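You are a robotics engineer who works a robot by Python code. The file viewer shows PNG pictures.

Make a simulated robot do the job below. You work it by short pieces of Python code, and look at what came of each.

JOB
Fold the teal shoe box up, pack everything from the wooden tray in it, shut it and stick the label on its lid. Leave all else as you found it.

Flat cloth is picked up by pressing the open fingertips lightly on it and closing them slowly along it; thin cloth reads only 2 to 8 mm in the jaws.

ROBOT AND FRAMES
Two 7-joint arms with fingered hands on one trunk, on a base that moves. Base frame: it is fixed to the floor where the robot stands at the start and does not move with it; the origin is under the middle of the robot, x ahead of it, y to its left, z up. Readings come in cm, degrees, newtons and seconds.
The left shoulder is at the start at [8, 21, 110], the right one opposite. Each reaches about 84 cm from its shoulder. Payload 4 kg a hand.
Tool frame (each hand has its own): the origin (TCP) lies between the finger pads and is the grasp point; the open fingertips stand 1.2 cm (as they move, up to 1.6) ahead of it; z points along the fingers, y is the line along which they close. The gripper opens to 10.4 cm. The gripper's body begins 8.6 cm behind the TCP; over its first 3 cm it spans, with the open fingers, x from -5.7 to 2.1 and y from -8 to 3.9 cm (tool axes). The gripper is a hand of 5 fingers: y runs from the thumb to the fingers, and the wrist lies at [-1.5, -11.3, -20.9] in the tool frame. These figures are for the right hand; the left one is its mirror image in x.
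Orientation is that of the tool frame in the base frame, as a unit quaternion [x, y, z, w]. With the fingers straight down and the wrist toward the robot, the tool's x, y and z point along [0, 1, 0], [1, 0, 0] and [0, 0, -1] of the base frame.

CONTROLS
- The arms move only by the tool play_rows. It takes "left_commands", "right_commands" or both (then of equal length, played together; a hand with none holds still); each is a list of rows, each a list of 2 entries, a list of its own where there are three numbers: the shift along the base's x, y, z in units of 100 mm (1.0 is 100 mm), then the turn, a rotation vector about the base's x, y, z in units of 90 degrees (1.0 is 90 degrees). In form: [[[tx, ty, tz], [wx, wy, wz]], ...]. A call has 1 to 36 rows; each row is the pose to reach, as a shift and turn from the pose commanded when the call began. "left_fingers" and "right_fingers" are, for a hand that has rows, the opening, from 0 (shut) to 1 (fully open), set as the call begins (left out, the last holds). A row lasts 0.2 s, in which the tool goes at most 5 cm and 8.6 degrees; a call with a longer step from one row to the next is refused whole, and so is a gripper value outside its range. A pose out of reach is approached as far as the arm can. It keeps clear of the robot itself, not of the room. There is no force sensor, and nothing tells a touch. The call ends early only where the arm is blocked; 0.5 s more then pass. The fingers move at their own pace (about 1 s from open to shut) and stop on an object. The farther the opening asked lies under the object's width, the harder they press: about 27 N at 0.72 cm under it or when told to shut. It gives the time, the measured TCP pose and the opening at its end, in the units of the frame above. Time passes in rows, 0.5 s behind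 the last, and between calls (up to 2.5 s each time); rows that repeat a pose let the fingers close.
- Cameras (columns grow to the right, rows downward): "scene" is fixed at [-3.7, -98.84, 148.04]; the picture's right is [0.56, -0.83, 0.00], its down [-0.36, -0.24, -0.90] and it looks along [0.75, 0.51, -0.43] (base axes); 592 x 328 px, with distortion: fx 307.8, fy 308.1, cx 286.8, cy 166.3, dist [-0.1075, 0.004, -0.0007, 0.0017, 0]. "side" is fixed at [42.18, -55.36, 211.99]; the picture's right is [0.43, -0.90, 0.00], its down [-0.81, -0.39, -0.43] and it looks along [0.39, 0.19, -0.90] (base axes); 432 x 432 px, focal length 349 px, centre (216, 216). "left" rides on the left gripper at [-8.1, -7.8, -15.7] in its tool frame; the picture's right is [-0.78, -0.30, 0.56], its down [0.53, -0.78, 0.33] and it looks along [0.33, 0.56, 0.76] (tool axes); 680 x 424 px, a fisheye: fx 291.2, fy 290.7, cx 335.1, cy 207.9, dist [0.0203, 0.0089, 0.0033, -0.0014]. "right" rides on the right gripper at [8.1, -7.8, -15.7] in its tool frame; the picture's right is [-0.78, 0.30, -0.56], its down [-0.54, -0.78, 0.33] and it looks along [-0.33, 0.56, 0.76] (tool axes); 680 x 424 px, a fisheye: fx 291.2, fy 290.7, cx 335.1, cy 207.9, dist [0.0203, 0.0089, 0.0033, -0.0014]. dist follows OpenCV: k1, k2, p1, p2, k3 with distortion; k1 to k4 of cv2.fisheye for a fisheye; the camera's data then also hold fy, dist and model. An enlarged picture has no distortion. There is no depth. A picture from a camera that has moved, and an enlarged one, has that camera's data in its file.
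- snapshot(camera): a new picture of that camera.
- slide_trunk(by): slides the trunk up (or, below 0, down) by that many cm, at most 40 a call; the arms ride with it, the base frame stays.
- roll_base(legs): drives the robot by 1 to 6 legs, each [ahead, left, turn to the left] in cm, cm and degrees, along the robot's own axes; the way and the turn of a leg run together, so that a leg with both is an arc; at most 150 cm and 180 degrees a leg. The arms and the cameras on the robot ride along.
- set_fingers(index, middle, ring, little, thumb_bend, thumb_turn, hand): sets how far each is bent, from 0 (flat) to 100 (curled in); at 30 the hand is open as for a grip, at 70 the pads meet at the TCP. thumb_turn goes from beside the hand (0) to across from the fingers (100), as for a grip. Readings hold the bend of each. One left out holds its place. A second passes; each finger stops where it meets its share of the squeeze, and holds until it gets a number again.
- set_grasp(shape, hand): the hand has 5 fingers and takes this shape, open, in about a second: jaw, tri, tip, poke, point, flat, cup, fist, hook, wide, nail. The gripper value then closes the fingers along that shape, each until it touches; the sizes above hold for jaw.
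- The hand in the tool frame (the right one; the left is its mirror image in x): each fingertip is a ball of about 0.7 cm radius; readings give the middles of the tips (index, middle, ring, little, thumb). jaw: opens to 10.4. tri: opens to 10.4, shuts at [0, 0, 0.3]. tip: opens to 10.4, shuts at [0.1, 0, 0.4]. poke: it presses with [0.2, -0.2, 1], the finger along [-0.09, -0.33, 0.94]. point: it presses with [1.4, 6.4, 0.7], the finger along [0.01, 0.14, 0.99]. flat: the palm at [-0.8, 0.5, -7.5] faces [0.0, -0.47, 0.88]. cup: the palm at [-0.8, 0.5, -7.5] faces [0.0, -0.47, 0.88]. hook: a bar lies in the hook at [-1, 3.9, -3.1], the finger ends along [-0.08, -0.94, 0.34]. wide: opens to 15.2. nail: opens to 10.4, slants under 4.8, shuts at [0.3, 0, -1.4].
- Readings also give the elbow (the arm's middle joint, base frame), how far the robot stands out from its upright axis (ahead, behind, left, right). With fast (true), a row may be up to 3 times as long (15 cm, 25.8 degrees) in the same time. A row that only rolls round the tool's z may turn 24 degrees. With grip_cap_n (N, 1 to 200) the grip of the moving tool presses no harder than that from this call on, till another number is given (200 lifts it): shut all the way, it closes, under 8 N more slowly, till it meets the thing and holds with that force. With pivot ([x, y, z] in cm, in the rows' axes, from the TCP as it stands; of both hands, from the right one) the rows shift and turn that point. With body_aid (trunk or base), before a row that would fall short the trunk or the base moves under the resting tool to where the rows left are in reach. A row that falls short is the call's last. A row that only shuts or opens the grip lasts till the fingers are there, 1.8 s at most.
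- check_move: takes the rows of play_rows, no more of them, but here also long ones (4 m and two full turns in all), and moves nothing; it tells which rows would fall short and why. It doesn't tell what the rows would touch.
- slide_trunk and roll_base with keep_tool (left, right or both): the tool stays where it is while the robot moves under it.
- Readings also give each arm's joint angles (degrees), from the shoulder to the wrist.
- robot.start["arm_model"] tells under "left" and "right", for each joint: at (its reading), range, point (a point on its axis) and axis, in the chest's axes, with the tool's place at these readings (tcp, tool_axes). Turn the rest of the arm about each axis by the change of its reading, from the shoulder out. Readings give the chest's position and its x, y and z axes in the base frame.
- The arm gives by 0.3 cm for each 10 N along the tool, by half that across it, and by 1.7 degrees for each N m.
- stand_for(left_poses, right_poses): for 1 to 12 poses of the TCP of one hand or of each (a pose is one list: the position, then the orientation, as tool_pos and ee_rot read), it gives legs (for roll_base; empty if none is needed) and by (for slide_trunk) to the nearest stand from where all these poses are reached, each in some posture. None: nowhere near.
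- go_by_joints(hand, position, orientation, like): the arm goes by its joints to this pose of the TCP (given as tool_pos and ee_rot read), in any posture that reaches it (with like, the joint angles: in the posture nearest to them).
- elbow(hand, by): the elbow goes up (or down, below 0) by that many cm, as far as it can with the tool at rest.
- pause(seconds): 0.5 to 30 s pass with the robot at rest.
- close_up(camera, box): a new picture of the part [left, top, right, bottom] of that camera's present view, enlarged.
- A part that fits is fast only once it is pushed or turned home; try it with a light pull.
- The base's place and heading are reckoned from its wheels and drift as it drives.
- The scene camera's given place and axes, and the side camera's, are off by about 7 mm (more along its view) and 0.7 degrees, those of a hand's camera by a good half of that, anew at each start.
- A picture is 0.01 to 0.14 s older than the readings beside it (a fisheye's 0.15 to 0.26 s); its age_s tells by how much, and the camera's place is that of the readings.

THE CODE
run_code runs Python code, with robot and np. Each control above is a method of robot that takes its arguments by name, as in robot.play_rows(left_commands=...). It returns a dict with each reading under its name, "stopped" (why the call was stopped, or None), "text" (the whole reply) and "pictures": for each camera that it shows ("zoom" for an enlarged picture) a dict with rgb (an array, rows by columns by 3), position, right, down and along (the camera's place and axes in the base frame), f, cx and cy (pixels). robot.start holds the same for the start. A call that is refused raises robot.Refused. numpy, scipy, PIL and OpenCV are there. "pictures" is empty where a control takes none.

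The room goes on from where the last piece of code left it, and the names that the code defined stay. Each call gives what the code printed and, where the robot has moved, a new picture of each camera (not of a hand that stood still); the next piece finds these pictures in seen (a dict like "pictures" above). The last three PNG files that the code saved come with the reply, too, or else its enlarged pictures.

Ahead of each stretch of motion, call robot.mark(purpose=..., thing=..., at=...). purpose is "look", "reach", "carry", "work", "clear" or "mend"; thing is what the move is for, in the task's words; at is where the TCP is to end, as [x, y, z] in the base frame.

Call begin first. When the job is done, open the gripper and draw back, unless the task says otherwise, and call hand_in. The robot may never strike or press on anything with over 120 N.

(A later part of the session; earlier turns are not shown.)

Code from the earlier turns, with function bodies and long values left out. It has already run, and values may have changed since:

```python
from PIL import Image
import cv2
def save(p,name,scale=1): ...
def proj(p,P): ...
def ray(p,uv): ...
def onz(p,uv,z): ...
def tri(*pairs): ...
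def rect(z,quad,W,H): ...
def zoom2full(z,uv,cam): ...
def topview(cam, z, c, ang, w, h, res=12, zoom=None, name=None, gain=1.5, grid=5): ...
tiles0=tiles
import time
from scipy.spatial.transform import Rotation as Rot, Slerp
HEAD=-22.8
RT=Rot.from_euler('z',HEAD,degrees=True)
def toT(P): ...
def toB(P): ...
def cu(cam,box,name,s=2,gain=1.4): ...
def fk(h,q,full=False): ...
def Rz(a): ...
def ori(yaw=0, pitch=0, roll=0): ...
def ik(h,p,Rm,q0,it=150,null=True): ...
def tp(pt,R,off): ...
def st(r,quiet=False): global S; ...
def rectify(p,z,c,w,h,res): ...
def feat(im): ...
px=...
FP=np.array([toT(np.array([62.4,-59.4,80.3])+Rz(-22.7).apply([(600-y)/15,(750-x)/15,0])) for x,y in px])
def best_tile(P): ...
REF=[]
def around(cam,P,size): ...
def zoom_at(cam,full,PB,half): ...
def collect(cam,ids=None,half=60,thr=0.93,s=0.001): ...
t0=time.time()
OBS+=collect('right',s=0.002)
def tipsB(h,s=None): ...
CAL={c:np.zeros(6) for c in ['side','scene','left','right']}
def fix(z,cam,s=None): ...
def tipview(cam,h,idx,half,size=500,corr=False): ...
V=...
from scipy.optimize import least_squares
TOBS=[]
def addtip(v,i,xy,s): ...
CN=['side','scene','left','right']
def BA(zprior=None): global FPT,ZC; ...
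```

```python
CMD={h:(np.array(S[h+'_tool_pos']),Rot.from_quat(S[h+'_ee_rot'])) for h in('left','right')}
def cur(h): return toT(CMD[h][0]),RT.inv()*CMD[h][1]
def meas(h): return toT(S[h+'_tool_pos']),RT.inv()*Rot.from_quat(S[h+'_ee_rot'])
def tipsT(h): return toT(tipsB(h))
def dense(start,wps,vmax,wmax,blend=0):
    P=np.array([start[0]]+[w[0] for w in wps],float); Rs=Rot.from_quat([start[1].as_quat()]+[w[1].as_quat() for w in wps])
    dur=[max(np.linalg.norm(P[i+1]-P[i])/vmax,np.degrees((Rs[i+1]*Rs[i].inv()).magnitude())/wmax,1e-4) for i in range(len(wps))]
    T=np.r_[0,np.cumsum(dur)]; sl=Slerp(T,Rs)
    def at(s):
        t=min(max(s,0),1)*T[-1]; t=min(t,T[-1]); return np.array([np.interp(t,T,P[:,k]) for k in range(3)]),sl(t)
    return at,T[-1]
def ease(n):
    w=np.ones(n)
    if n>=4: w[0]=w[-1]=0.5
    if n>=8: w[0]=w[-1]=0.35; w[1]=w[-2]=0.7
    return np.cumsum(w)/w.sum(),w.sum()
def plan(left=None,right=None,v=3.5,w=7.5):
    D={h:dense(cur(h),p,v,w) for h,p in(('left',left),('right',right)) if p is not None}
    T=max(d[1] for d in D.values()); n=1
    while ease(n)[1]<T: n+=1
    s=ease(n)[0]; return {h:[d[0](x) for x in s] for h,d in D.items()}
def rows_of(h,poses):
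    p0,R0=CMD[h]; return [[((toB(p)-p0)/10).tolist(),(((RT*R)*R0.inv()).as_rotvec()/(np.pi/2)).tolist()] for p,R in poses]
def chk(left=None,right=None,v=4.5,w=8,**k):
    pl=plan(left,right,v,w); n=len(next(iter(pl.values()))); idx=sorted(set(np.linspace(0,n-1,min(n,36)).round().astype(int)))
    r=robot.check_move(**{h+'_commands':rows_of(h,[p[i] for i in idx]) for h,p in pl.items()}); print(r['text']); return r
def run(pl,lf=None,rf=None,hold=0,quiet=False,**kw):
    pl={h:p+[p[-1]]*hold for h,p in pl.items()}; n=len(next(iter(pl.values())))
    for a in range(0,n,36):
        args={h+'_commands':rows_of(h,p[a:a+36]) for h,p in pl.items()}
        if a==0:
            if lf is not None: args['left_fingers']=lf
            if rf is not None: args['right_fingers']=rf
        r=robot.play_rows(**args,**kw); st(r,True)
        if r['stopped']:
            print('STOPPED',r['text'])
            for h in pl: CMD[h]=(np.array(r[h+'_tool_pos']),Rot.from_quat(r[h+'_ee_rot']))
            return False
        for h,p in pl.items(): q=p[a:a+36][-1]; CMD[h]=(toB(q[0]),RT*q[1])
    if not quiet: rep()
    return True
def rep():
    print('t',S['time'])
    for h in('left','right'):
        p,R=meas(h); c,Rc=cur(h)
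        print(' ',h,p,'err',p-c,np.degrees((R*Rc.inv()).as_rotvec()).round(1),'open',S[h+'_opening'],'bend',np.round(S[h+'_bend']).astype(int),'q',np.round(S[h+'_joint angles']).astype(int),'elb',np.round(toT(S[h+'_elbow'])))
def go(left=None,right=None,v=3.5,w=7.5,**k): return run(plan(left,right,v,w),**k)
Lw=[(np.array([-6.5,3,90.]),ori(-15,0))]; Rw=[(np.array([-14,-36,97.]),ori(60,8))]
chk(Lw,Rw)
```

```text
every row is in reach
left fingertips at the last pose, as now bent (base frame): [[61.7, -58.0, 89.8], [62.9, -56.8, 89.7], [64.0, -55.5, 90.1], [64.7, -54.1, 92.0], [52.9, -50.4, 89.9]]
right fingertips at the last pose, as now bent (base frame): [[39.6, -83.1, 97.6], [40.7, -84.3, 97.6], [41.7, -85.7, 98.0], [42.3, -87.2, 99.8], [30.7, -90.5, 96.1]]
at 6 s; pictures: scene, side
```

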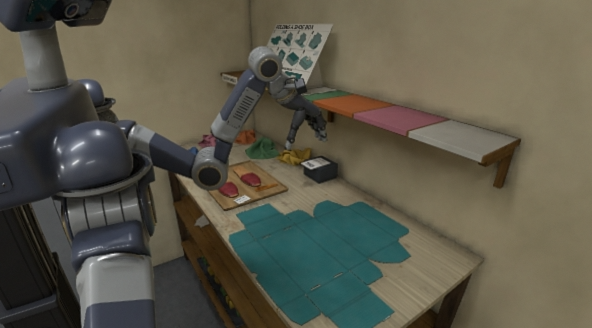

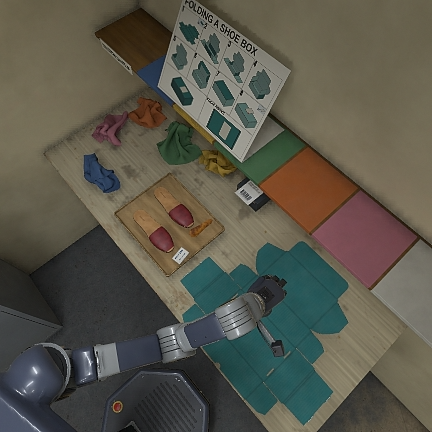

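```python
robot.mark(purpose='reach',thing='teal shoe box',at=toB(Lw[0][0]).tolist())
go(Lw,Rw,lf=0.5)
print(S['left_fingertips'])
import io,contextlib
def collect(cam,ids=None,half=60,thr=0.95,s=0.001):
    full=robot.snapshot(camera=cam)['pictures'][cam]; zs=[]; out=[]
    Rt=Rot.from_quat(S[cam+'_ee_rot']) if cam in('left','right') else Rot.identity()
    for i in (ids or range(len(FP))):
        P=FPT[i]; z=None
        for zz in zs:
            im,m=rectify(fix(zz,cam),ZC,P,6,6,20)
            if m.all(): z=zz;break
        if z is None:
            try: z=zoom_at(cam,fix(full,cam),toB(P),half)
            except robot.Refused as e: z=None
            if z is None: continue
            zs.append(z); im,m=rectify(fix(z,cam),ZC,P,6,6,20)
        c=cv2.matchTemplate(feat(im),REF[i],cv2.TM_CCOEFF_NORMED); _,mx,_,loc=cv2.minMaxLoc(c)
        if mx<thr or not m[loc[1]:loc[1]+80,loc[0]:loc[0]+80].all() or min(loc)==0 or max(loc)==40: continue
        Q=P+np.array([-(loc[1]-20)/20,-(loc[0]-20)/20,0]); d=ray(z,proj(fix(z,cam),toB(Q)))[0]
        out.append(dict(cam=cam,Rt=Rt,o=np.array(z['position']),d=d,id=i,s=s,t=S['time'])); print(cam,i,round(mx,3),(Q-P)[:2],end=' | ')
    print(); return out
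OBS+=collect('left',s=0.0025,half=80); OBS+=collect('right',s=0.0025,half=80)
BA()
V=[tipview('scene','left',[4],50,corr=True),tipview('scene','left',[0],50,corr=True),tipview('side','left',[0],36,corr=True),tipview('side','right',[0],36,corr=True),tipview('scene','right',[0],50,corr=True),tipview('scene','right',[4],50,corr=True)]
Image.fromarray(np.vstack([np.hstack([v[0] for v in V[:3]]),np.hstack([v[0] for v in V[3:]])])).save('a.png')
```

```text
t 9.4
  left [-6.38  3.02 90.19] err [0.12 0.02 0.19] [0. 0. 0.] open 5.16 bend [ 50  50  50  50  50 100] q [-21  18  -4  97  -5 -78  10] elb [-41.  19.  97.]
  right [-14.1  -35.95  97.18] err [-0.1   0.05  0.18] [-0.1 -0.2  0.1] open 10.36 bend [30 30 30 30 30 97] q [  80   41  -49   89   79 -102  -68] elb [-45. -39. 102.]
[[-0.62, 3.27, 0.35], [1.1, 3.36, 0.37], [2.72, 3.41, 0.01], [4.2, 3.6, -1.21], [-0.01, -3.33, 0.23]]
left 3 0.997 [-0.25 -0.2 ] | left 9 0.969 [-0.3  0. ] | left 10 0.979 [-0.25  0.  ] | left 11 0.991 [-0.15 -0.1 ] | left 14 0.998 [-0.3  0. ] | left 15 0.997 [-0.2  0. ] | left 18 0.998 [-0.35  0.05] | left 19 0.989 [-0.45  0.05] | left 20 0.994 [-0.4   0.05] | left 24 0.963 [-0.45  0.1 ] | 
right 0 0.994 [ 0.   -0.15] | right 1 0.996 [ 0.05 -0.05] | right 3 0.992 [ 0.   -0.05] | right 4 0.994 [-0.05 -0.2 ] | right 5 0.996 [0. 0.] | right 9 0.977 [ 0.  -0.2] | right 10 0.973 [ 0.  -0.2] | right 15 0.996 [-0.05 -0.25] | right 16 0.997 [-0.05 -0.15] | right 21 0.993 [-0.15 -0.3 ] | right 22 0.997 [-0.05 -0.3 ] | right 23 0.992 [-0.2 -0.4] | 
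side [-0.44 -0.25  0.37  0.02  0.46  0.28] [0.57 0.56 0.22 0.24 0.26 0.11]
scene [ 0.22  0.31 -0.14  0.35 -0.37 -0.25] [0.17 0.19 0.15 0.09 0.1  0.12]
left [ 0.47  0.32  0.31  0.18 -0.15 -0.01] [0.08 0.06 0.08 0.08 0.08 0.11]
right [-0.19  0.09  0.41  0.02 -0.24 -0.25] [0.1  0.07 0.1  0.09 0.1  0.1 ]
z card 82.19548245376639 0.0877754086378857 rms 0.38706132324275483 xy sd [0.1  0.08]
slots [[2.88, 12.46], [-5.47, 12.41], [3.0, -14.39], [-5.34, -14.46]] ends [[5.98, 30.62], [-8.68, 30.56], [6.17, -32.54], [-8.44, -32.59]]
Traceback (most recent call last):
  File "code15", line 26, in <module>
    V=[tipview('scene','left',[4],50,corr=True),tipview('scene','left',[0],50,corr=True),tipview('side','left',[0],36,corr=True),tipview('side','right',[0],36,corr=True),tipview('scene','right',[0],50,corr=True),tipview('scene','right',[4],50,corr=True)]
                                                                                                                                 ~~~~~~~^^^^^^^^^^^^^^^^^^^^^^^^^^^^^^^^^
  File "code12", line 13, in tipview
    z=zoom_at(cam,full,T[idx].mean(0),half); zz=fix(z,cam) if corr else z
                                                ~~~^^^^^^^
  File "code12", line 7, in fix
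    dR=Rt*Rot.from_rotvec(np.radians(c[3:]))*Rt.inv(); q=dict(z)
                                                         ~~~~^^^
TypeError: 'NoneType' object is not iterable
at 9 s; pictures: scene, right, left, side, 106_zoom.png, 108_zoom.png, 110_zoom.png
```

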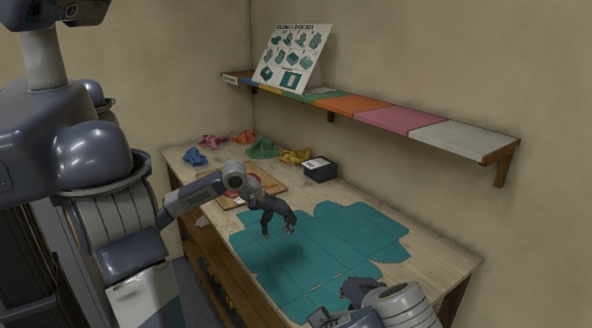

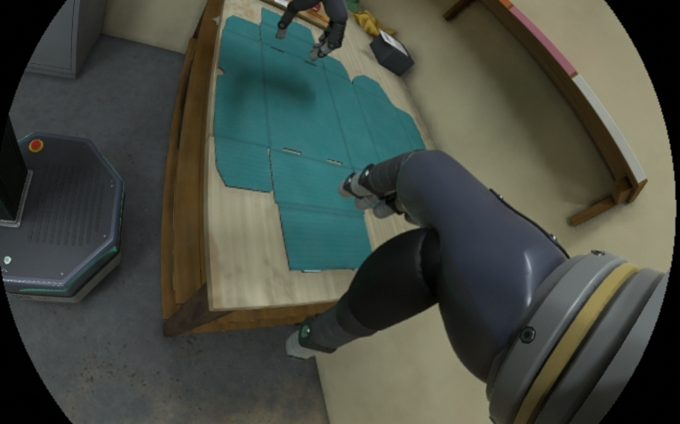

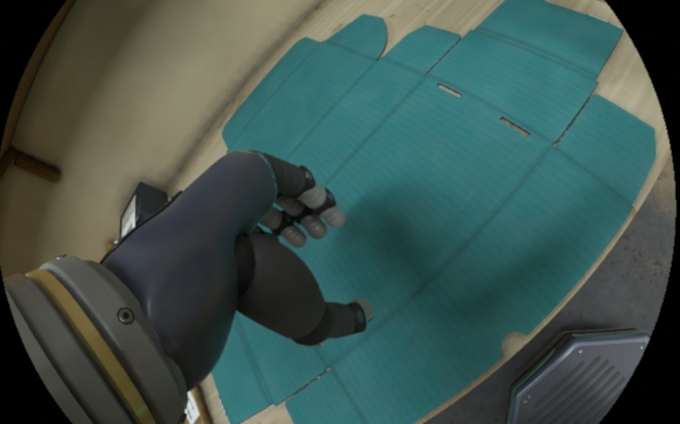

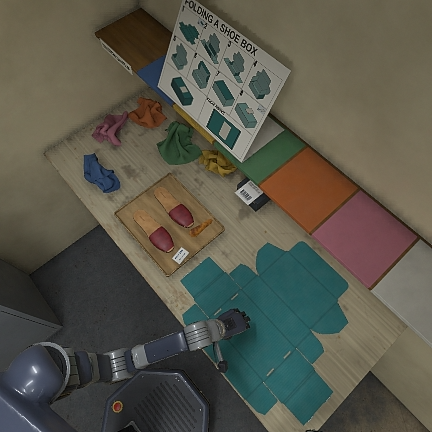

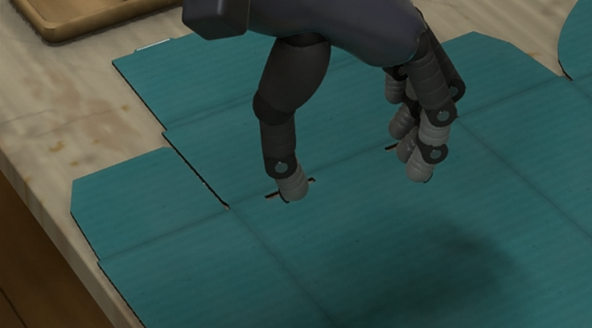

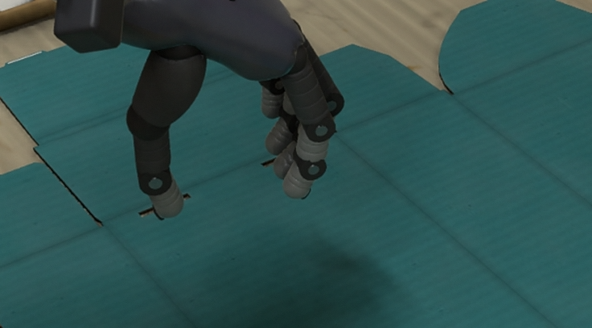

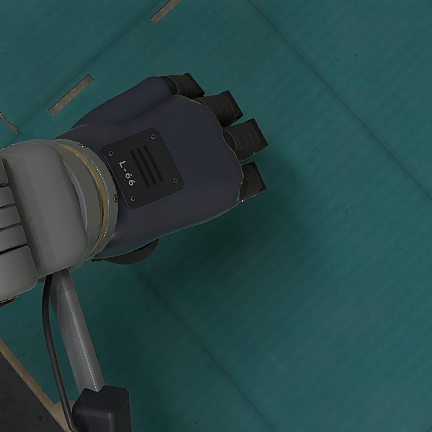

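```python
tl=[fix(t,'side') for t in tiles0]
c0=toB([-1.23,-0.99,0]); ang=HEAD+0.27
def tv(du,dv,w,h,res,name):
    c=c0+Rz(ang).apply([du,dv,0]); return topview(tl,ZC,c,ang,w,h,res=res,name=name,grid=1)
tv(0,-20,30,36,45,'a.png'); tv(25,-10,30,36,45,'b.png');
```

```text
at 9 s; pictures: a.png, b.png
```

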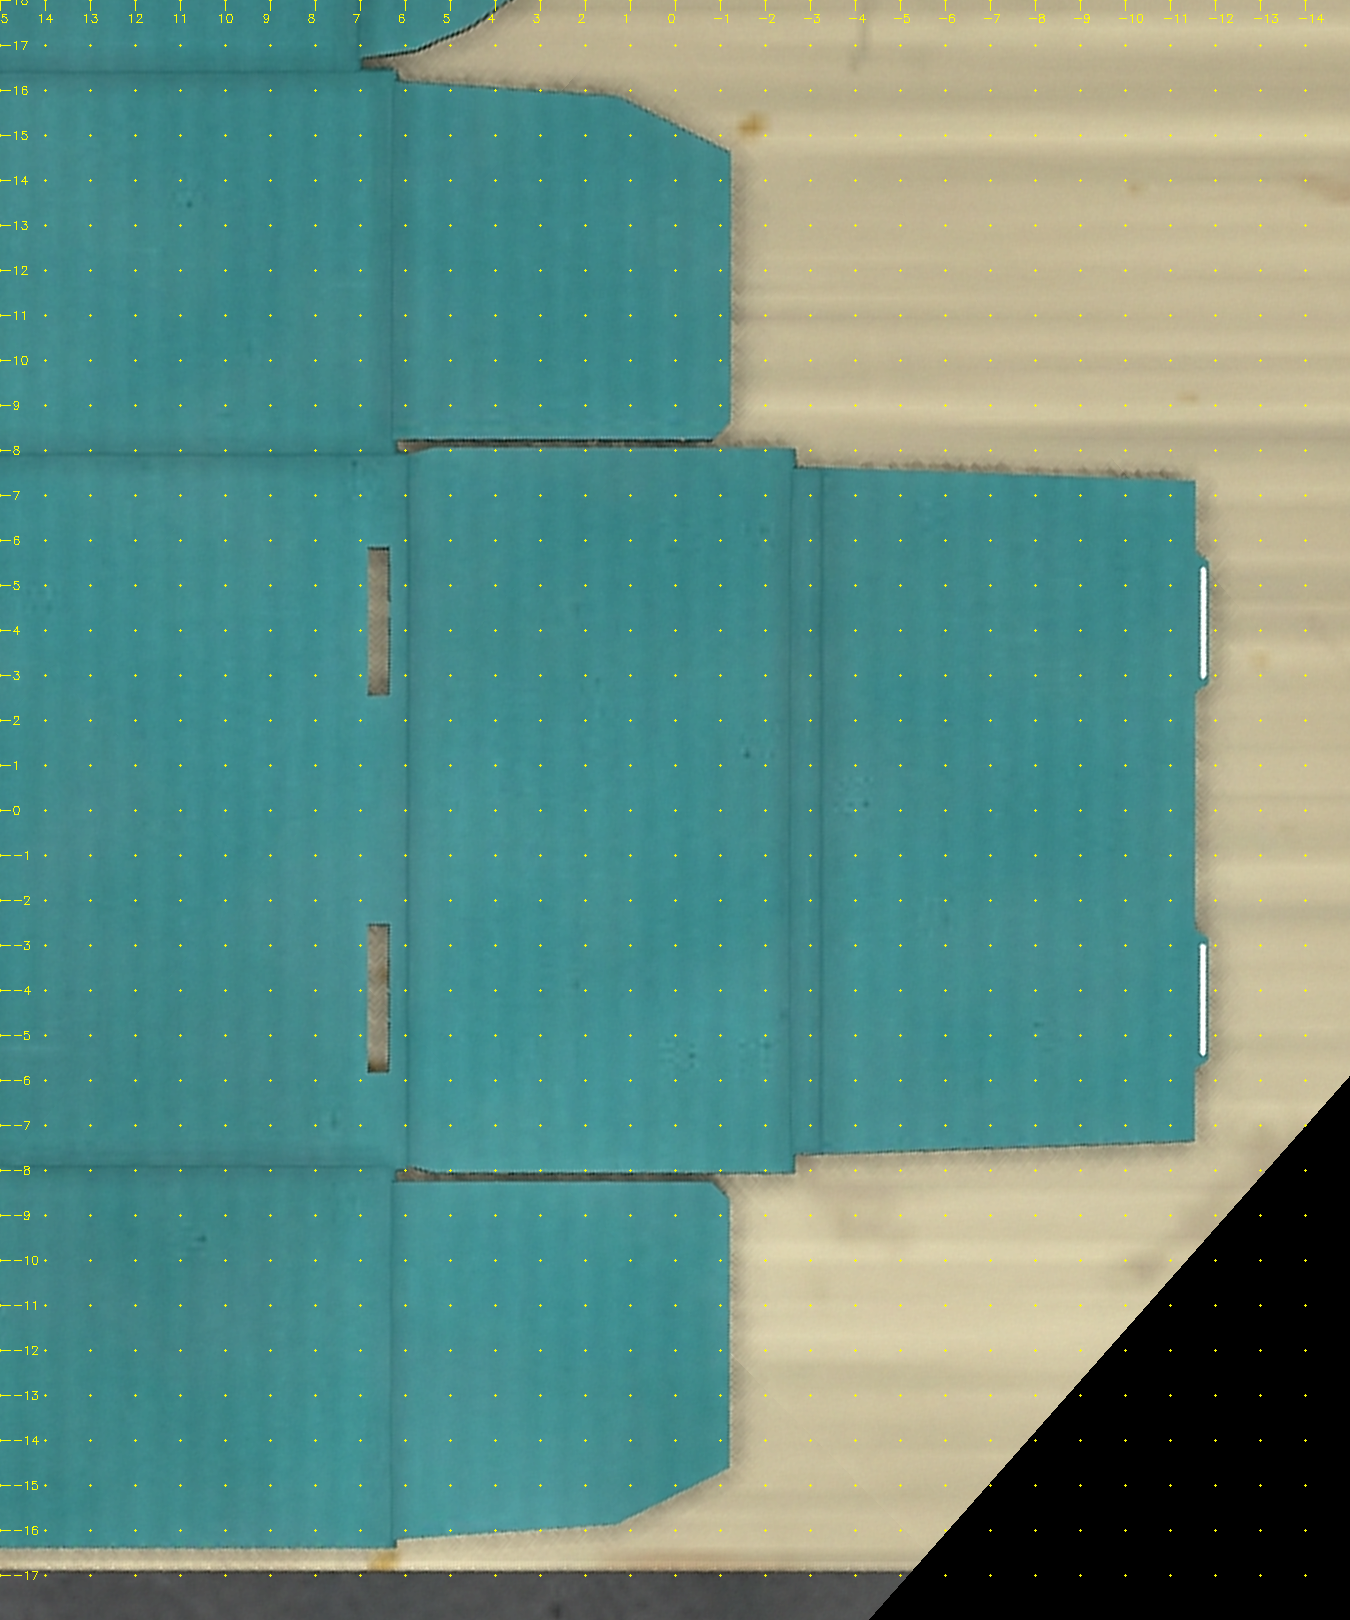

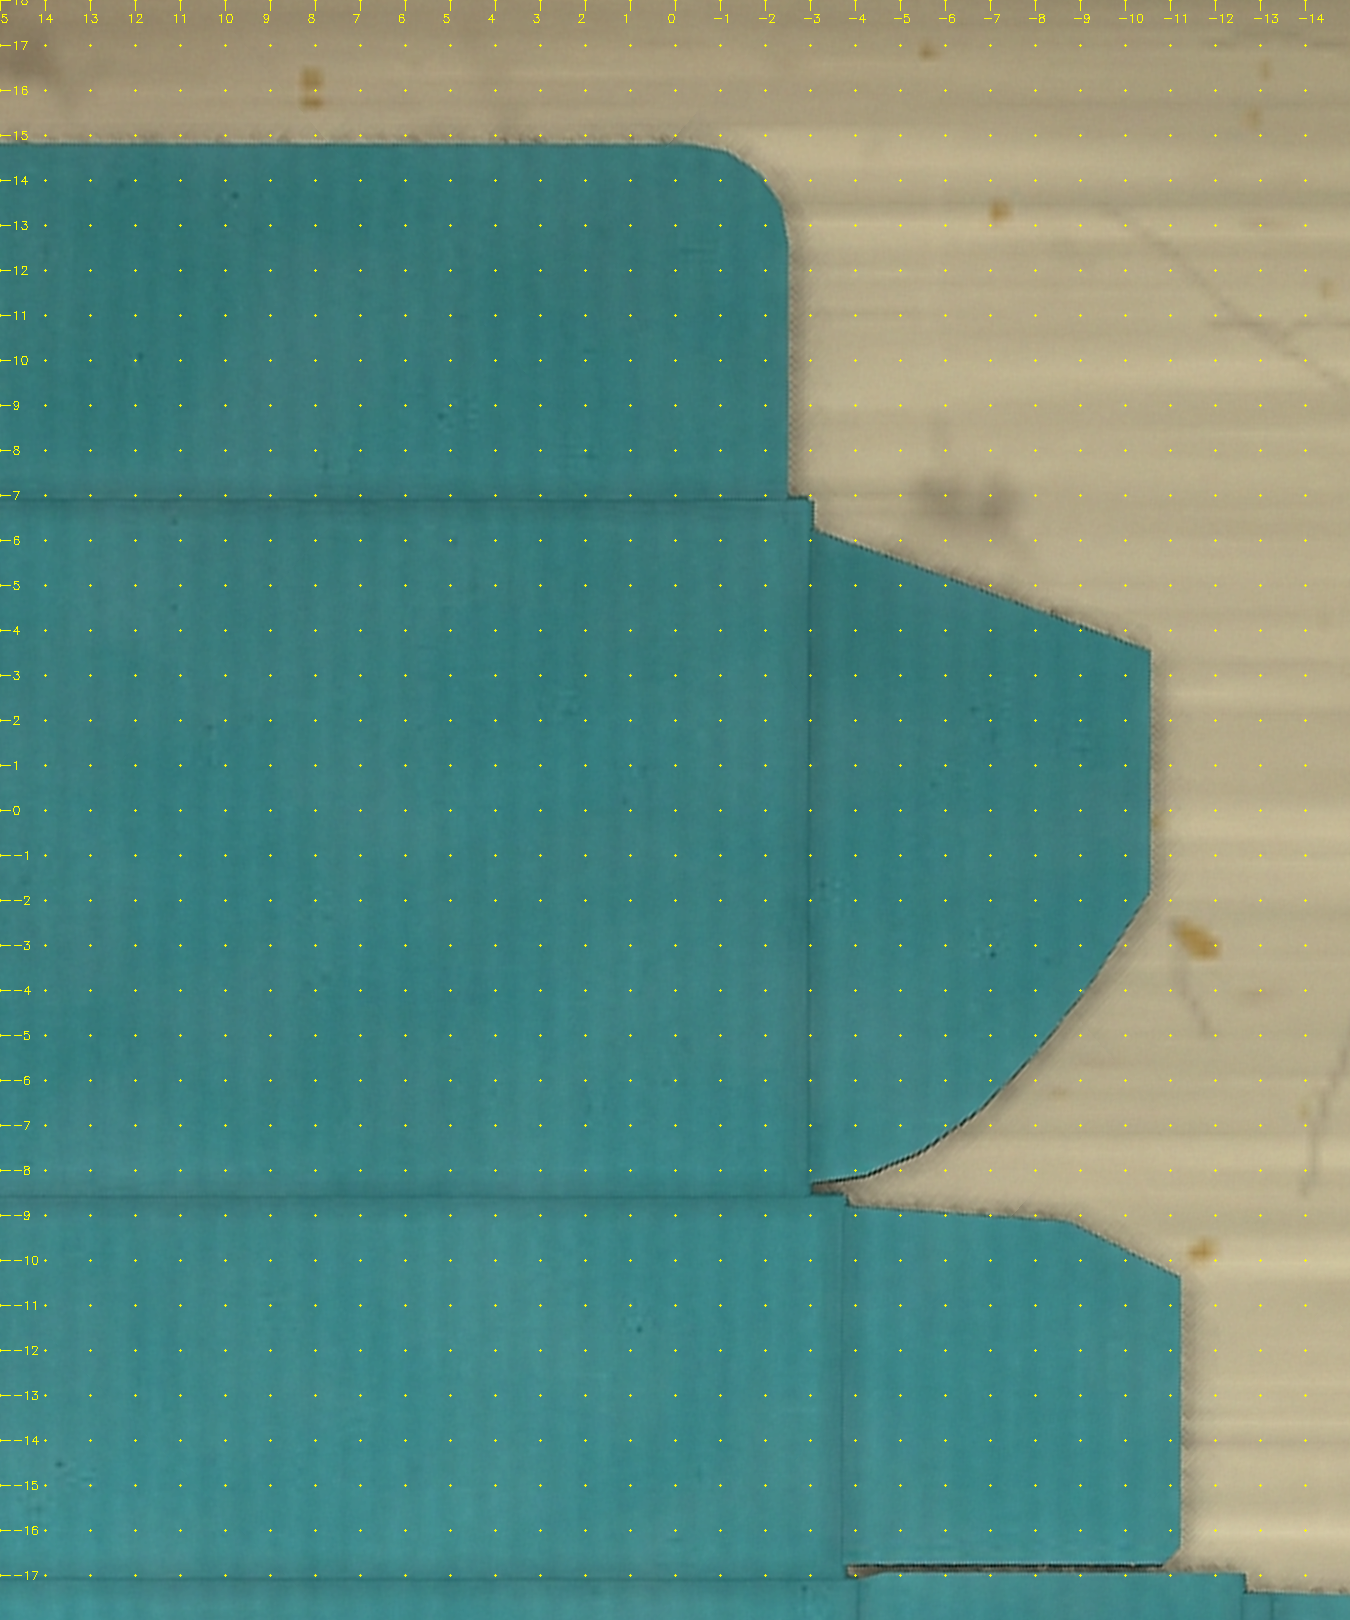

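```python
TO=np.array([c0[0],c0[1],0.]); HEAD=ang; RT=Rz(HEAD); ZT=82.0; EDGE=-16.88
BX=dict(u=0,v=0,yaw=0,tilt=0,F=0,B=0,lid=0,tuck=0,dL=0,dR=0,eFL=0,eFR=0,eBL=0,eBR=0,sL=0,sR=0,iL=0,iR=0)
def cs(a): return np.cos(np.radians(a)),np.sin(np.radians(a))
def far(fr,L,a):
    o,e,t,n=fr; c,s=cs(a); return (o+L*e,e*c+n*s,t,n*c-e*s)
def sidef(fr,w,sg,a):
    o,e,t,n=fr; c,s=cs(a); return (o+sg*w*t,sg*t*c+n*s,e,n*c-sg*t*s)
EAR=[(0,.33),(7.15,.33),(7.5,.7),(7.5,6.72),(5.1,7.95),(0,8.3)]
DUST=[(0,.3),(1.2,.45),(2.5,1.0),(3.8,1.9),(5.2,3.4),(7.6,6.7),(7.6,12.15),(0.1,14.8)]
TUCK=[(0,-12.5),(5.6,-12.5),(6.75,-12.2),(7.6,-11.35),(7.9,-10.2),(7.9,10.2),(7.6,11.35),(6.75,12.2),(5.6,12.5),(0,12.5)]
def rc(L,w,w2=None): w2=w2 or w; return [(0,-w),(L,-w2),(L,w2),(0,w)]
def frames(b):
    Rm=(Rz(b['yaw'])*Rot.from_euler('y',-b['tilt'],degrees=True)).as_matrix(); o=np.array([b['u'],b['v'],ZT+0.1])
    if b['tilt']:
        pv=np.array([EDGE,b['v'],ZT]); o=pv+Rot.from_euler('y',-b['tilt'],degrees=True).apply(o-pv)
    X,Y,Z=Rm.T; F={}
    F['base']=((o-7.9*X,X,Y,Z),rc(15.8,14.08))
    f=far((o,-X,Y,Z),7.9,b['F']); F['F']=(f,rc(8.5,13.75))
    k=far((o,X,Y,Z),7.9,b['B']); F['B']=(k,rc(8.5,13.75))
    l=far(k,8.5,b['lid']); F['lid']=(l,rc(15.5,13.0)); F['tuck']=(far(l,15.5,b['tuck']),TUCK)
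    for nm,sg in(('L',1),('R',-1)):
        F['eF'+nm]=(sidef(f,13.72,sg,b['eF'+nm]),EAR); F['eB'+nm]=(sidef(k,13.72,sg,b['eB'+nm]),EAR); F['d'+nm]=(sidef(l,12.97,sg,b['d'+nm]),DUST)
        s=far((o,sg*Y,X,Z),14.08,b['s'+nm]); F['s'+nm]=(s,rc(8.5,8.05))
        r_=far(s,8.5,b['i'+nm]/2); F['r'+nm]=(r_,rc(.68,7.62)); F['i'+nm]=(far(r_,.68,b['i'+nm]/2),rc(8.3,7.62,7.33))
    return F
def polys(b): return {k:np.array([fr[0]+x*fr[1]+y*fr[2] for x,y in P]) for k,(fr,P) in frames(b).items()}
def pp(b,k,x,y,n=0):
    fr=frames(b)[k][0]; return fr[0]+x*fr[1]+y*fr[2]+n*fr[3]
def disp(z,s=1.0,gam=0.75):
    rgb=np.clip((np.asarray(z['rgb'])/255.)**gam*290,0,255).astype(np.uint8)
    return cv2.resize(rgb,None,fx=s,fy=s,interpolation=cv2.INTER_CUBIC) if s!=1 else rgb.copy()
def draw(im,z,b,s=1.0,col=(255,255,0),only=None):
    for k,P in polys(b).items():
        if only and k not in only: continue
        Q=np.concatenate([np.linspace(P[i],P[(i+1)%len(P)],6) for i in range(len(P))]); QB=toB(Q)
        ok=((QB-z['position'])@z['along'])>1; uv=(proj(z,QB)+0.5)*s-0.5
        for i in range(len(Q)-1):
            if ok[i] and ok[i+1] and np.abs(uv[i:i+2]).max()<5000: cv2.line(im,tuple((uv[i]*8).astype(int)),tuple((uv[i+1]*8).astype(int)),col,1,cv2.LINE_AA,3)
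    return im
def view(cam,PT,rad):
    # corrected close-up about a table-frame point, rad cm wide each way
    full=fix(robot.snapshot(camera=cam)['pictures'][cam],cam); PB=toB(PT); d=np.linalg.norm(PB-full['position'])
    Hh,Ww=full['rgb'].shape[:2]; uv=proj(full,PB)[0]; hw=full['f']*np.arctan(rad/d); hh=hw
    if cam=='scene': hw=hw*1.3; hh=hw*Hh/Ww
    hh=min(hh,Hh/2-1); hw=min(hw,Ww/2-1)
    if cam!='scene': hw=hh
    x0=np.clip(uv[0]-hw,0,Ww-2*hw); y0=np.clip(uv[1]-hh,0,Hh-2*hh)
    return fix(robot.close_up(camera=cam,box=[int(x0),int(y0),int(x0+2*hw),int(y0+2*hh)])['pictures']['zoom'],cam)
def mosaic(ims,name,cols=2):
    rows=[]
    for i in range(0,len(ims),cols):
        g=ims[i:i+cols]; H=max(a.shape[0] for a in g); rows.append(np.hstack([np.pad(a,((0,H-a.shape[0]),(0,4),(0,0))) for a in g]))
    W=max(r.shape[1] for r in rows); Image.fromarray(np.vstack([np.pad(r,((0,4),(0,W-r.shape[1]),(0,0))) for r in rows])).save(name)
SC={'side':1.6,'scene':1.7,'left':1.0,'right':1.0}
def look(PT,rad,cams=('side','scene','left','right')):
    global VW
    VW={c:view(c,PT,rad) for c in cams}; return VW
def show(b=None,name='a.png',only=None):
    ims=[]
    for c,z in VW.items():
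        im=disp(z,SC[c]); ims.append(draw(im,z,b,SC[c],only=only) if b else im)
    mosaic(ims,name)
look([8,0,82],34); show(BX)
```

```text
at 9 s; pictures: a.png
```

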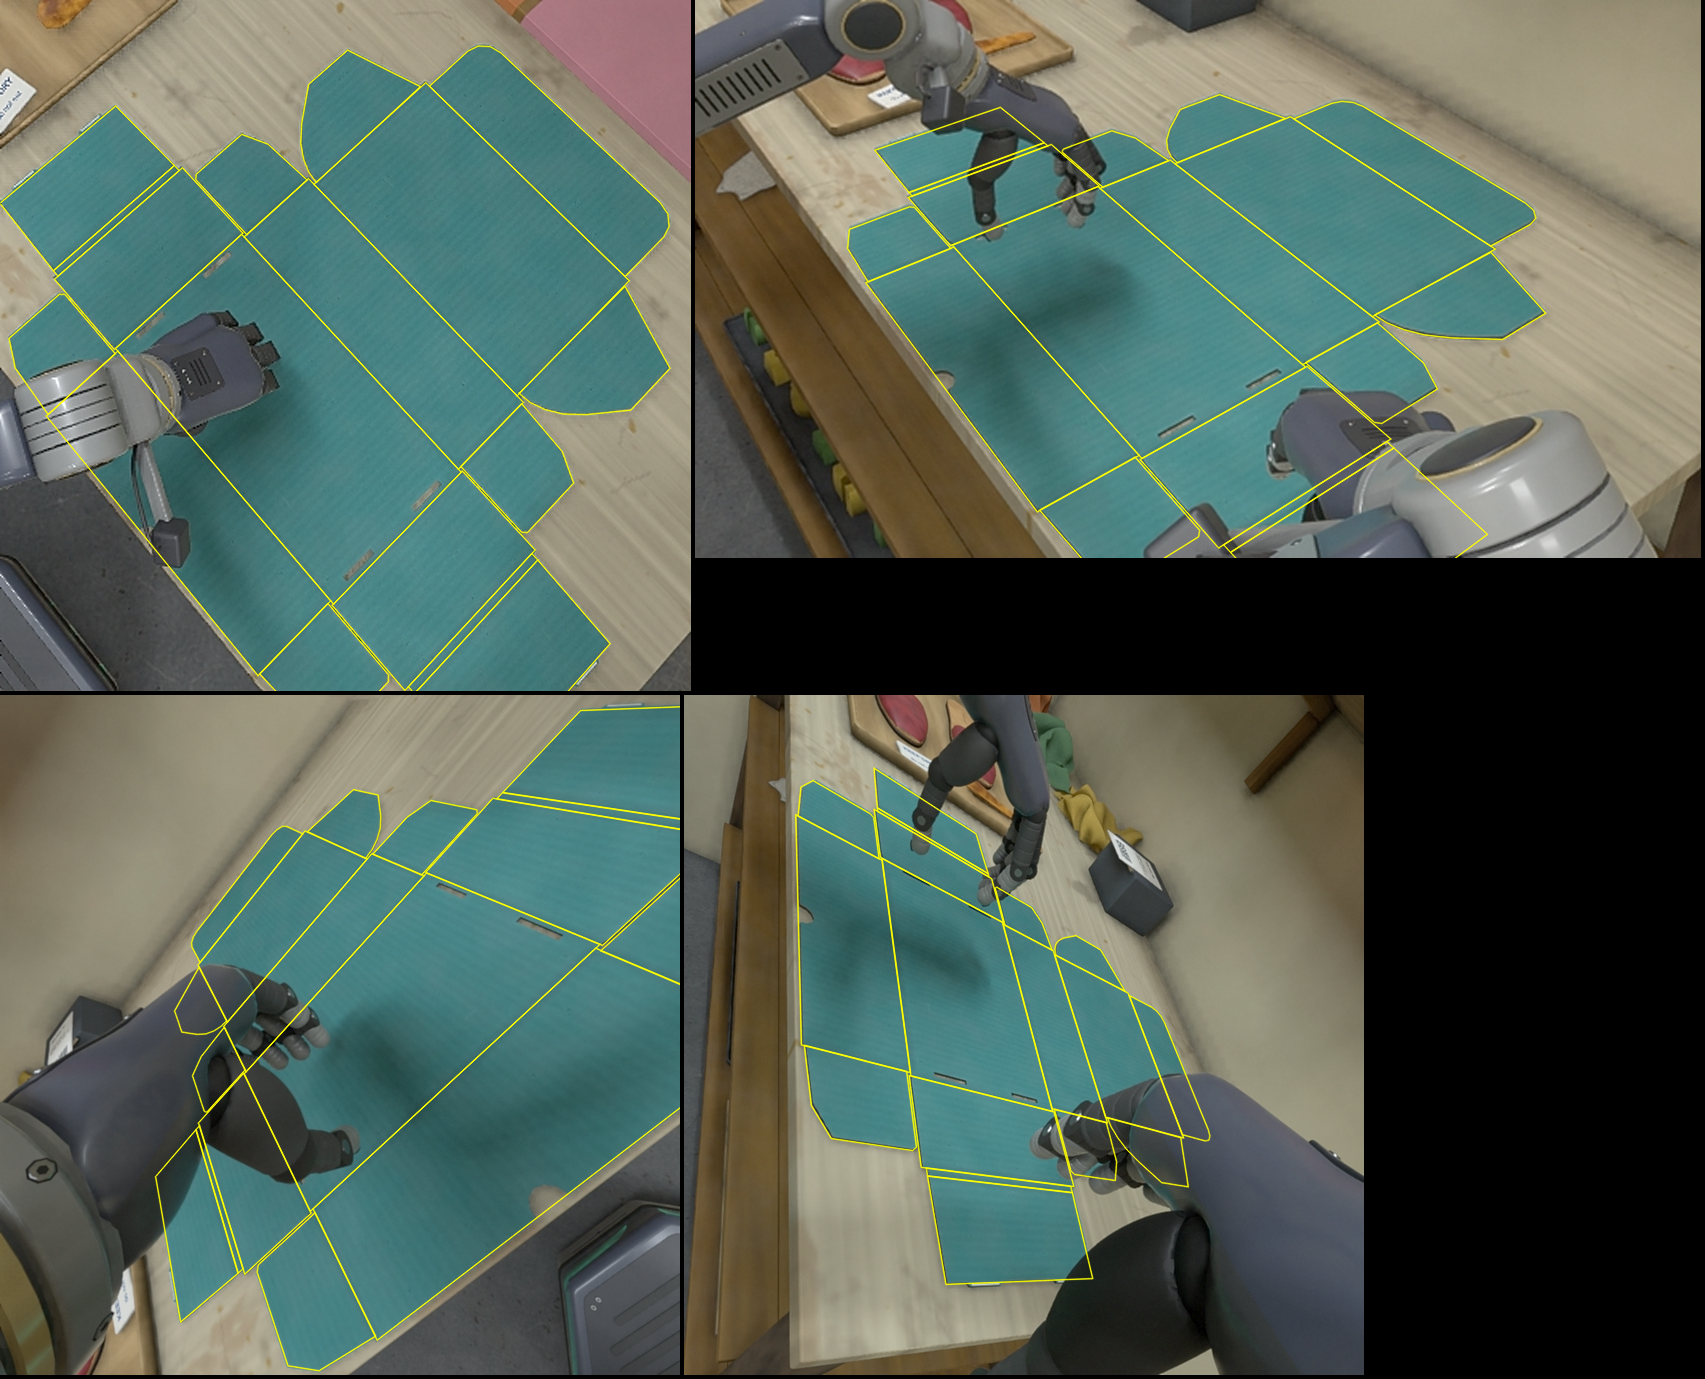

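```python
for h in CMD: CMD[h]=(CMD[h][0]+np.array([0,0,0.19]),CMD[h][1])
robot.mark(purpose='reach',thing='teal shoe box',at=toB([-3.7,2,83]).tolist())
r=st(robot.set_grasp(shape='flat',hand='right')); print(r['right_fingertips'],r['right_bend'])
go(left=[(np.array([-3.7,2,85.]),ori(-15,0)),(np.array([-3.7,2,82.95]),ori(-15,0))],v=2.0)
print(tipsT('left'),S['left_fingertips'])
VW={'right':view('right',toT(tipsB('right')[4])+[3,3,0],14),'scene':view('scene',meas('left')[0]+[0,0,4],10)}; show()
```

```text
t 10.3 stopped: None
  left T [-5.16  4.02 90.18] open 5.16 jaw q [-21  17  -4  97  -5 -78  10] elb [-40.  20.  97.]
  right T [-13.04 -34.92  97.2 ] open 0.0 flat q [  80   41  -49   89   79 -102  -68] elb [-44. -38. 102.]
[[1.09, 9.24, -2.07], [-1.04, 10.4, -1.67], [-3.2, 9.47, -2.13], [-5.33, 7.08, -3.14], [4.92, 5.13, -4.53]] [2.0, 2.0, 3.0, 6.0, 33.0, 14.0]
t 11.8
  left [-3.76  2.   83.44] err [-0.06 -0.    0.49] [-0.1 -0.3 -0.3] open 5.19 bend [ 51  51  50  50  50 100] q [-23  17  -5  84  -7 -64  13] elb [-40.  20.  97.]
  right [-13.08 -34.84  97.13] err [-0.15  0.11 -0.06] [-0.1 -0.2 -0.1] open 0.0 bend [ 2  0  0  3 70  0] q [  80   41  -49   88   79 -102  -68] elb [-44. -38. 102.]
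[[-0.77  0.54 83.11]
 [-0.4   2.29 83.04]
 [ 0.24  3.72 83.45]
 [ 0.81  5.1  84.67]
 [-7.14  3.03 83.14]] [[-0.62, 3.27, 0.35], [1.17, 3.17, 0.42], [2.72, 3.41, 0.01], [4.2, 3.6, -1.21], [0.11, -3.53, 0.28]]
at 12 s; pictures: scene, right, left, side, a.png
```

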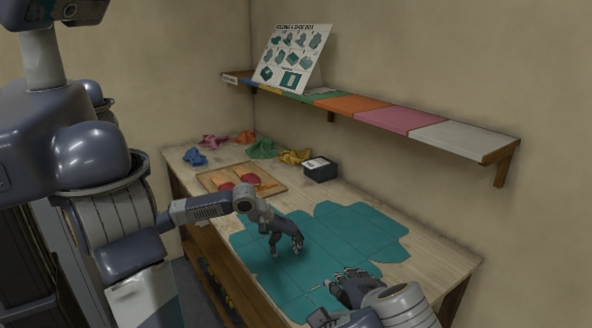

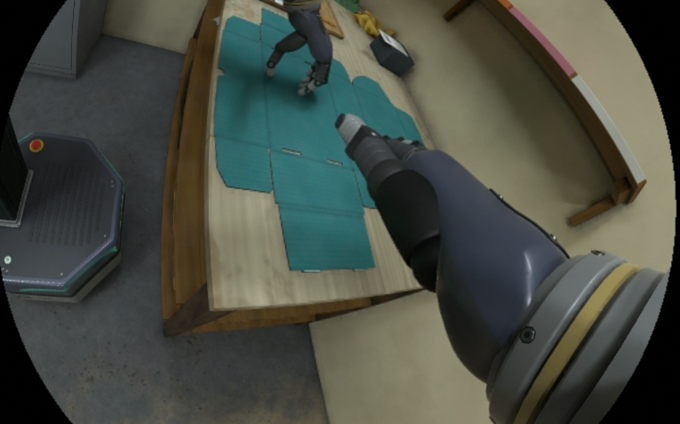

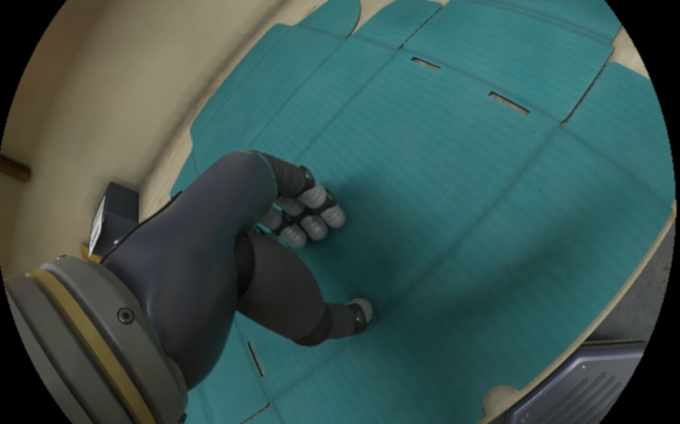

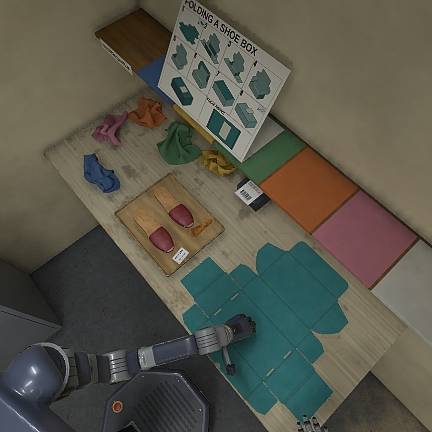

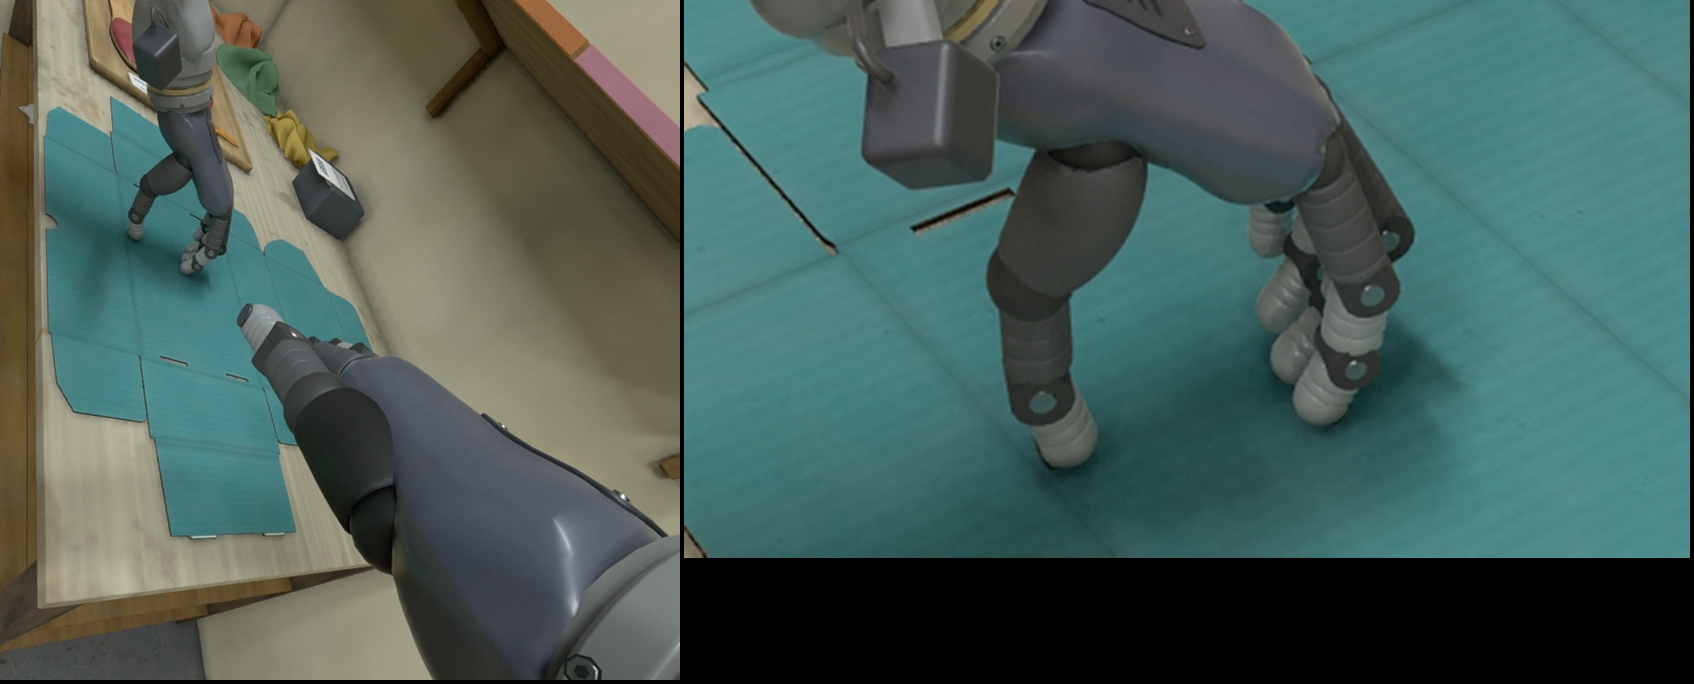

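```python
ZT=82.1
print(S['right_fingertips'])
robot.mark(purpose='work',thing='teal shoe box',at=toB([-16.1,2,83.1]).tolist())
go(left=[(np.array([-4.7,2,83.05]),ori(-15,0)),(np.array([-16.1,2,83.05]),ori(-15,0))],v=1.6)
print(tipsT('left'))
BX['u']=-12.4
look([-4,0,82],34); show(BX)
```

```text
[[1.22, 9.29, -1.95], [-0.98, 10.6, -1.84], [-3.27, 9.8, -2.47], [-5.36, 7.32, -3.32], [3.88, 5.73, -4.72]]
t 14.3
  left [-16.16   2.13  83.35] err [-0.06  0.13  0.3 ] [-0.3 -0.8 -0.4] open 4.67 bend [ 54  52  50  50  52 100] q [-28  -4 -10 105 -16 -67  24] elb [-50.  25.  96.]
  right [-13.12 -34.82  97.17] err [-0.19  0.13 -0.02] [-0.1 -0.2 -0.1] open 0.0 bend [ 1  0  0  3 70  0] q [  80   41  -49   88   79 -102  -68] elb [-44. -38. 103.]
[[-13.59   0.8   82.98]
 [-12.89   2.4   83.13]
 [-12.15   3.85  83.39]
 [-11.59   5.23  84.61]
 [-19.32   3.07  82.98]]
at 14 s; pictures: scene, left, side, a.png
```

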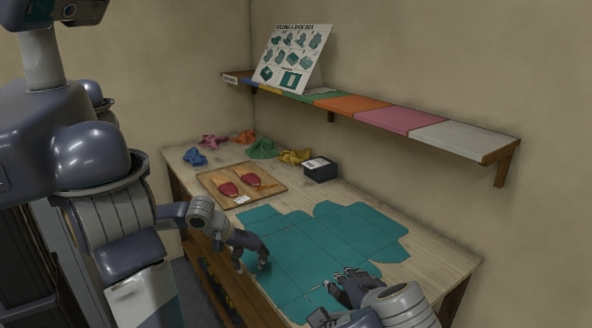

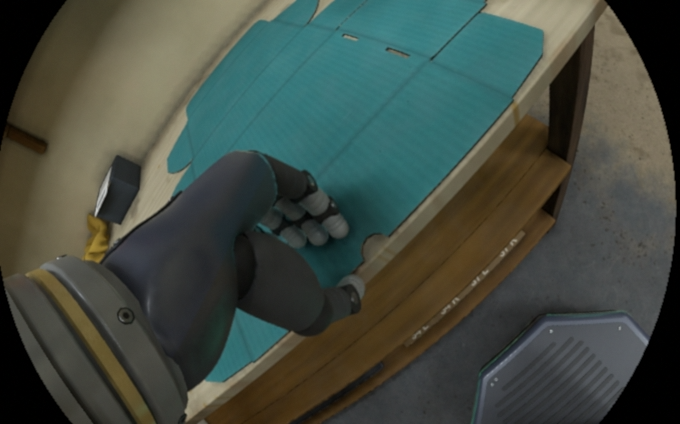

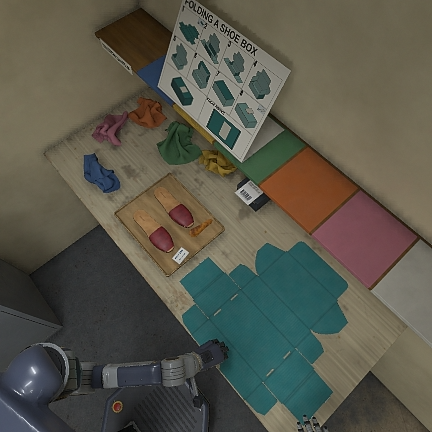

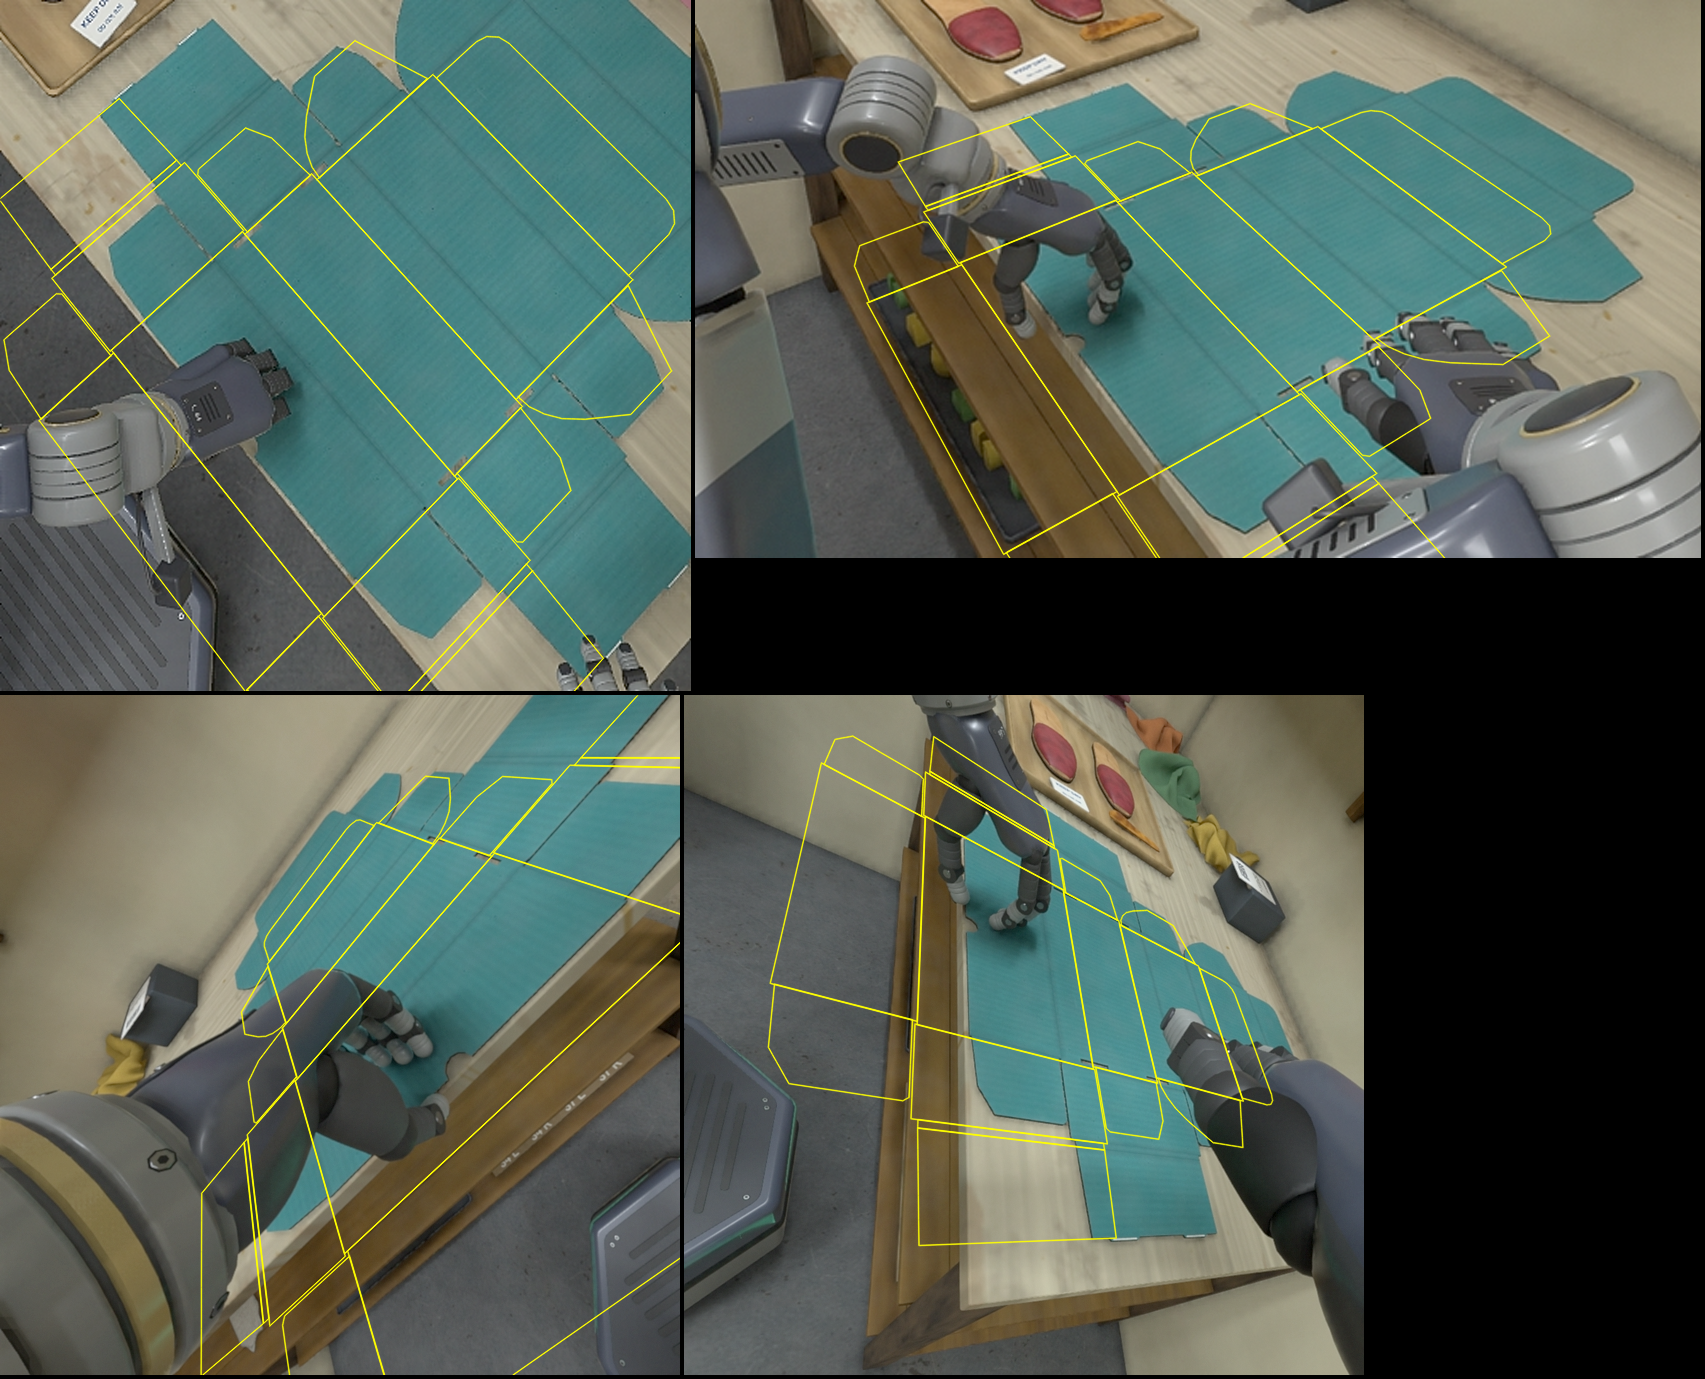

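```python
BX['u']=0
VW={'right':view('right',tipsT('left')[0]+[-2,0,1],5),'scene':view('scene',tipsT('left')[0]+[-2,0,1],5),'left':view('left',tipsT('left')[0]+[-2,0,0],6)}; show()
```

```text
at 14 s; pictures: a.png
```

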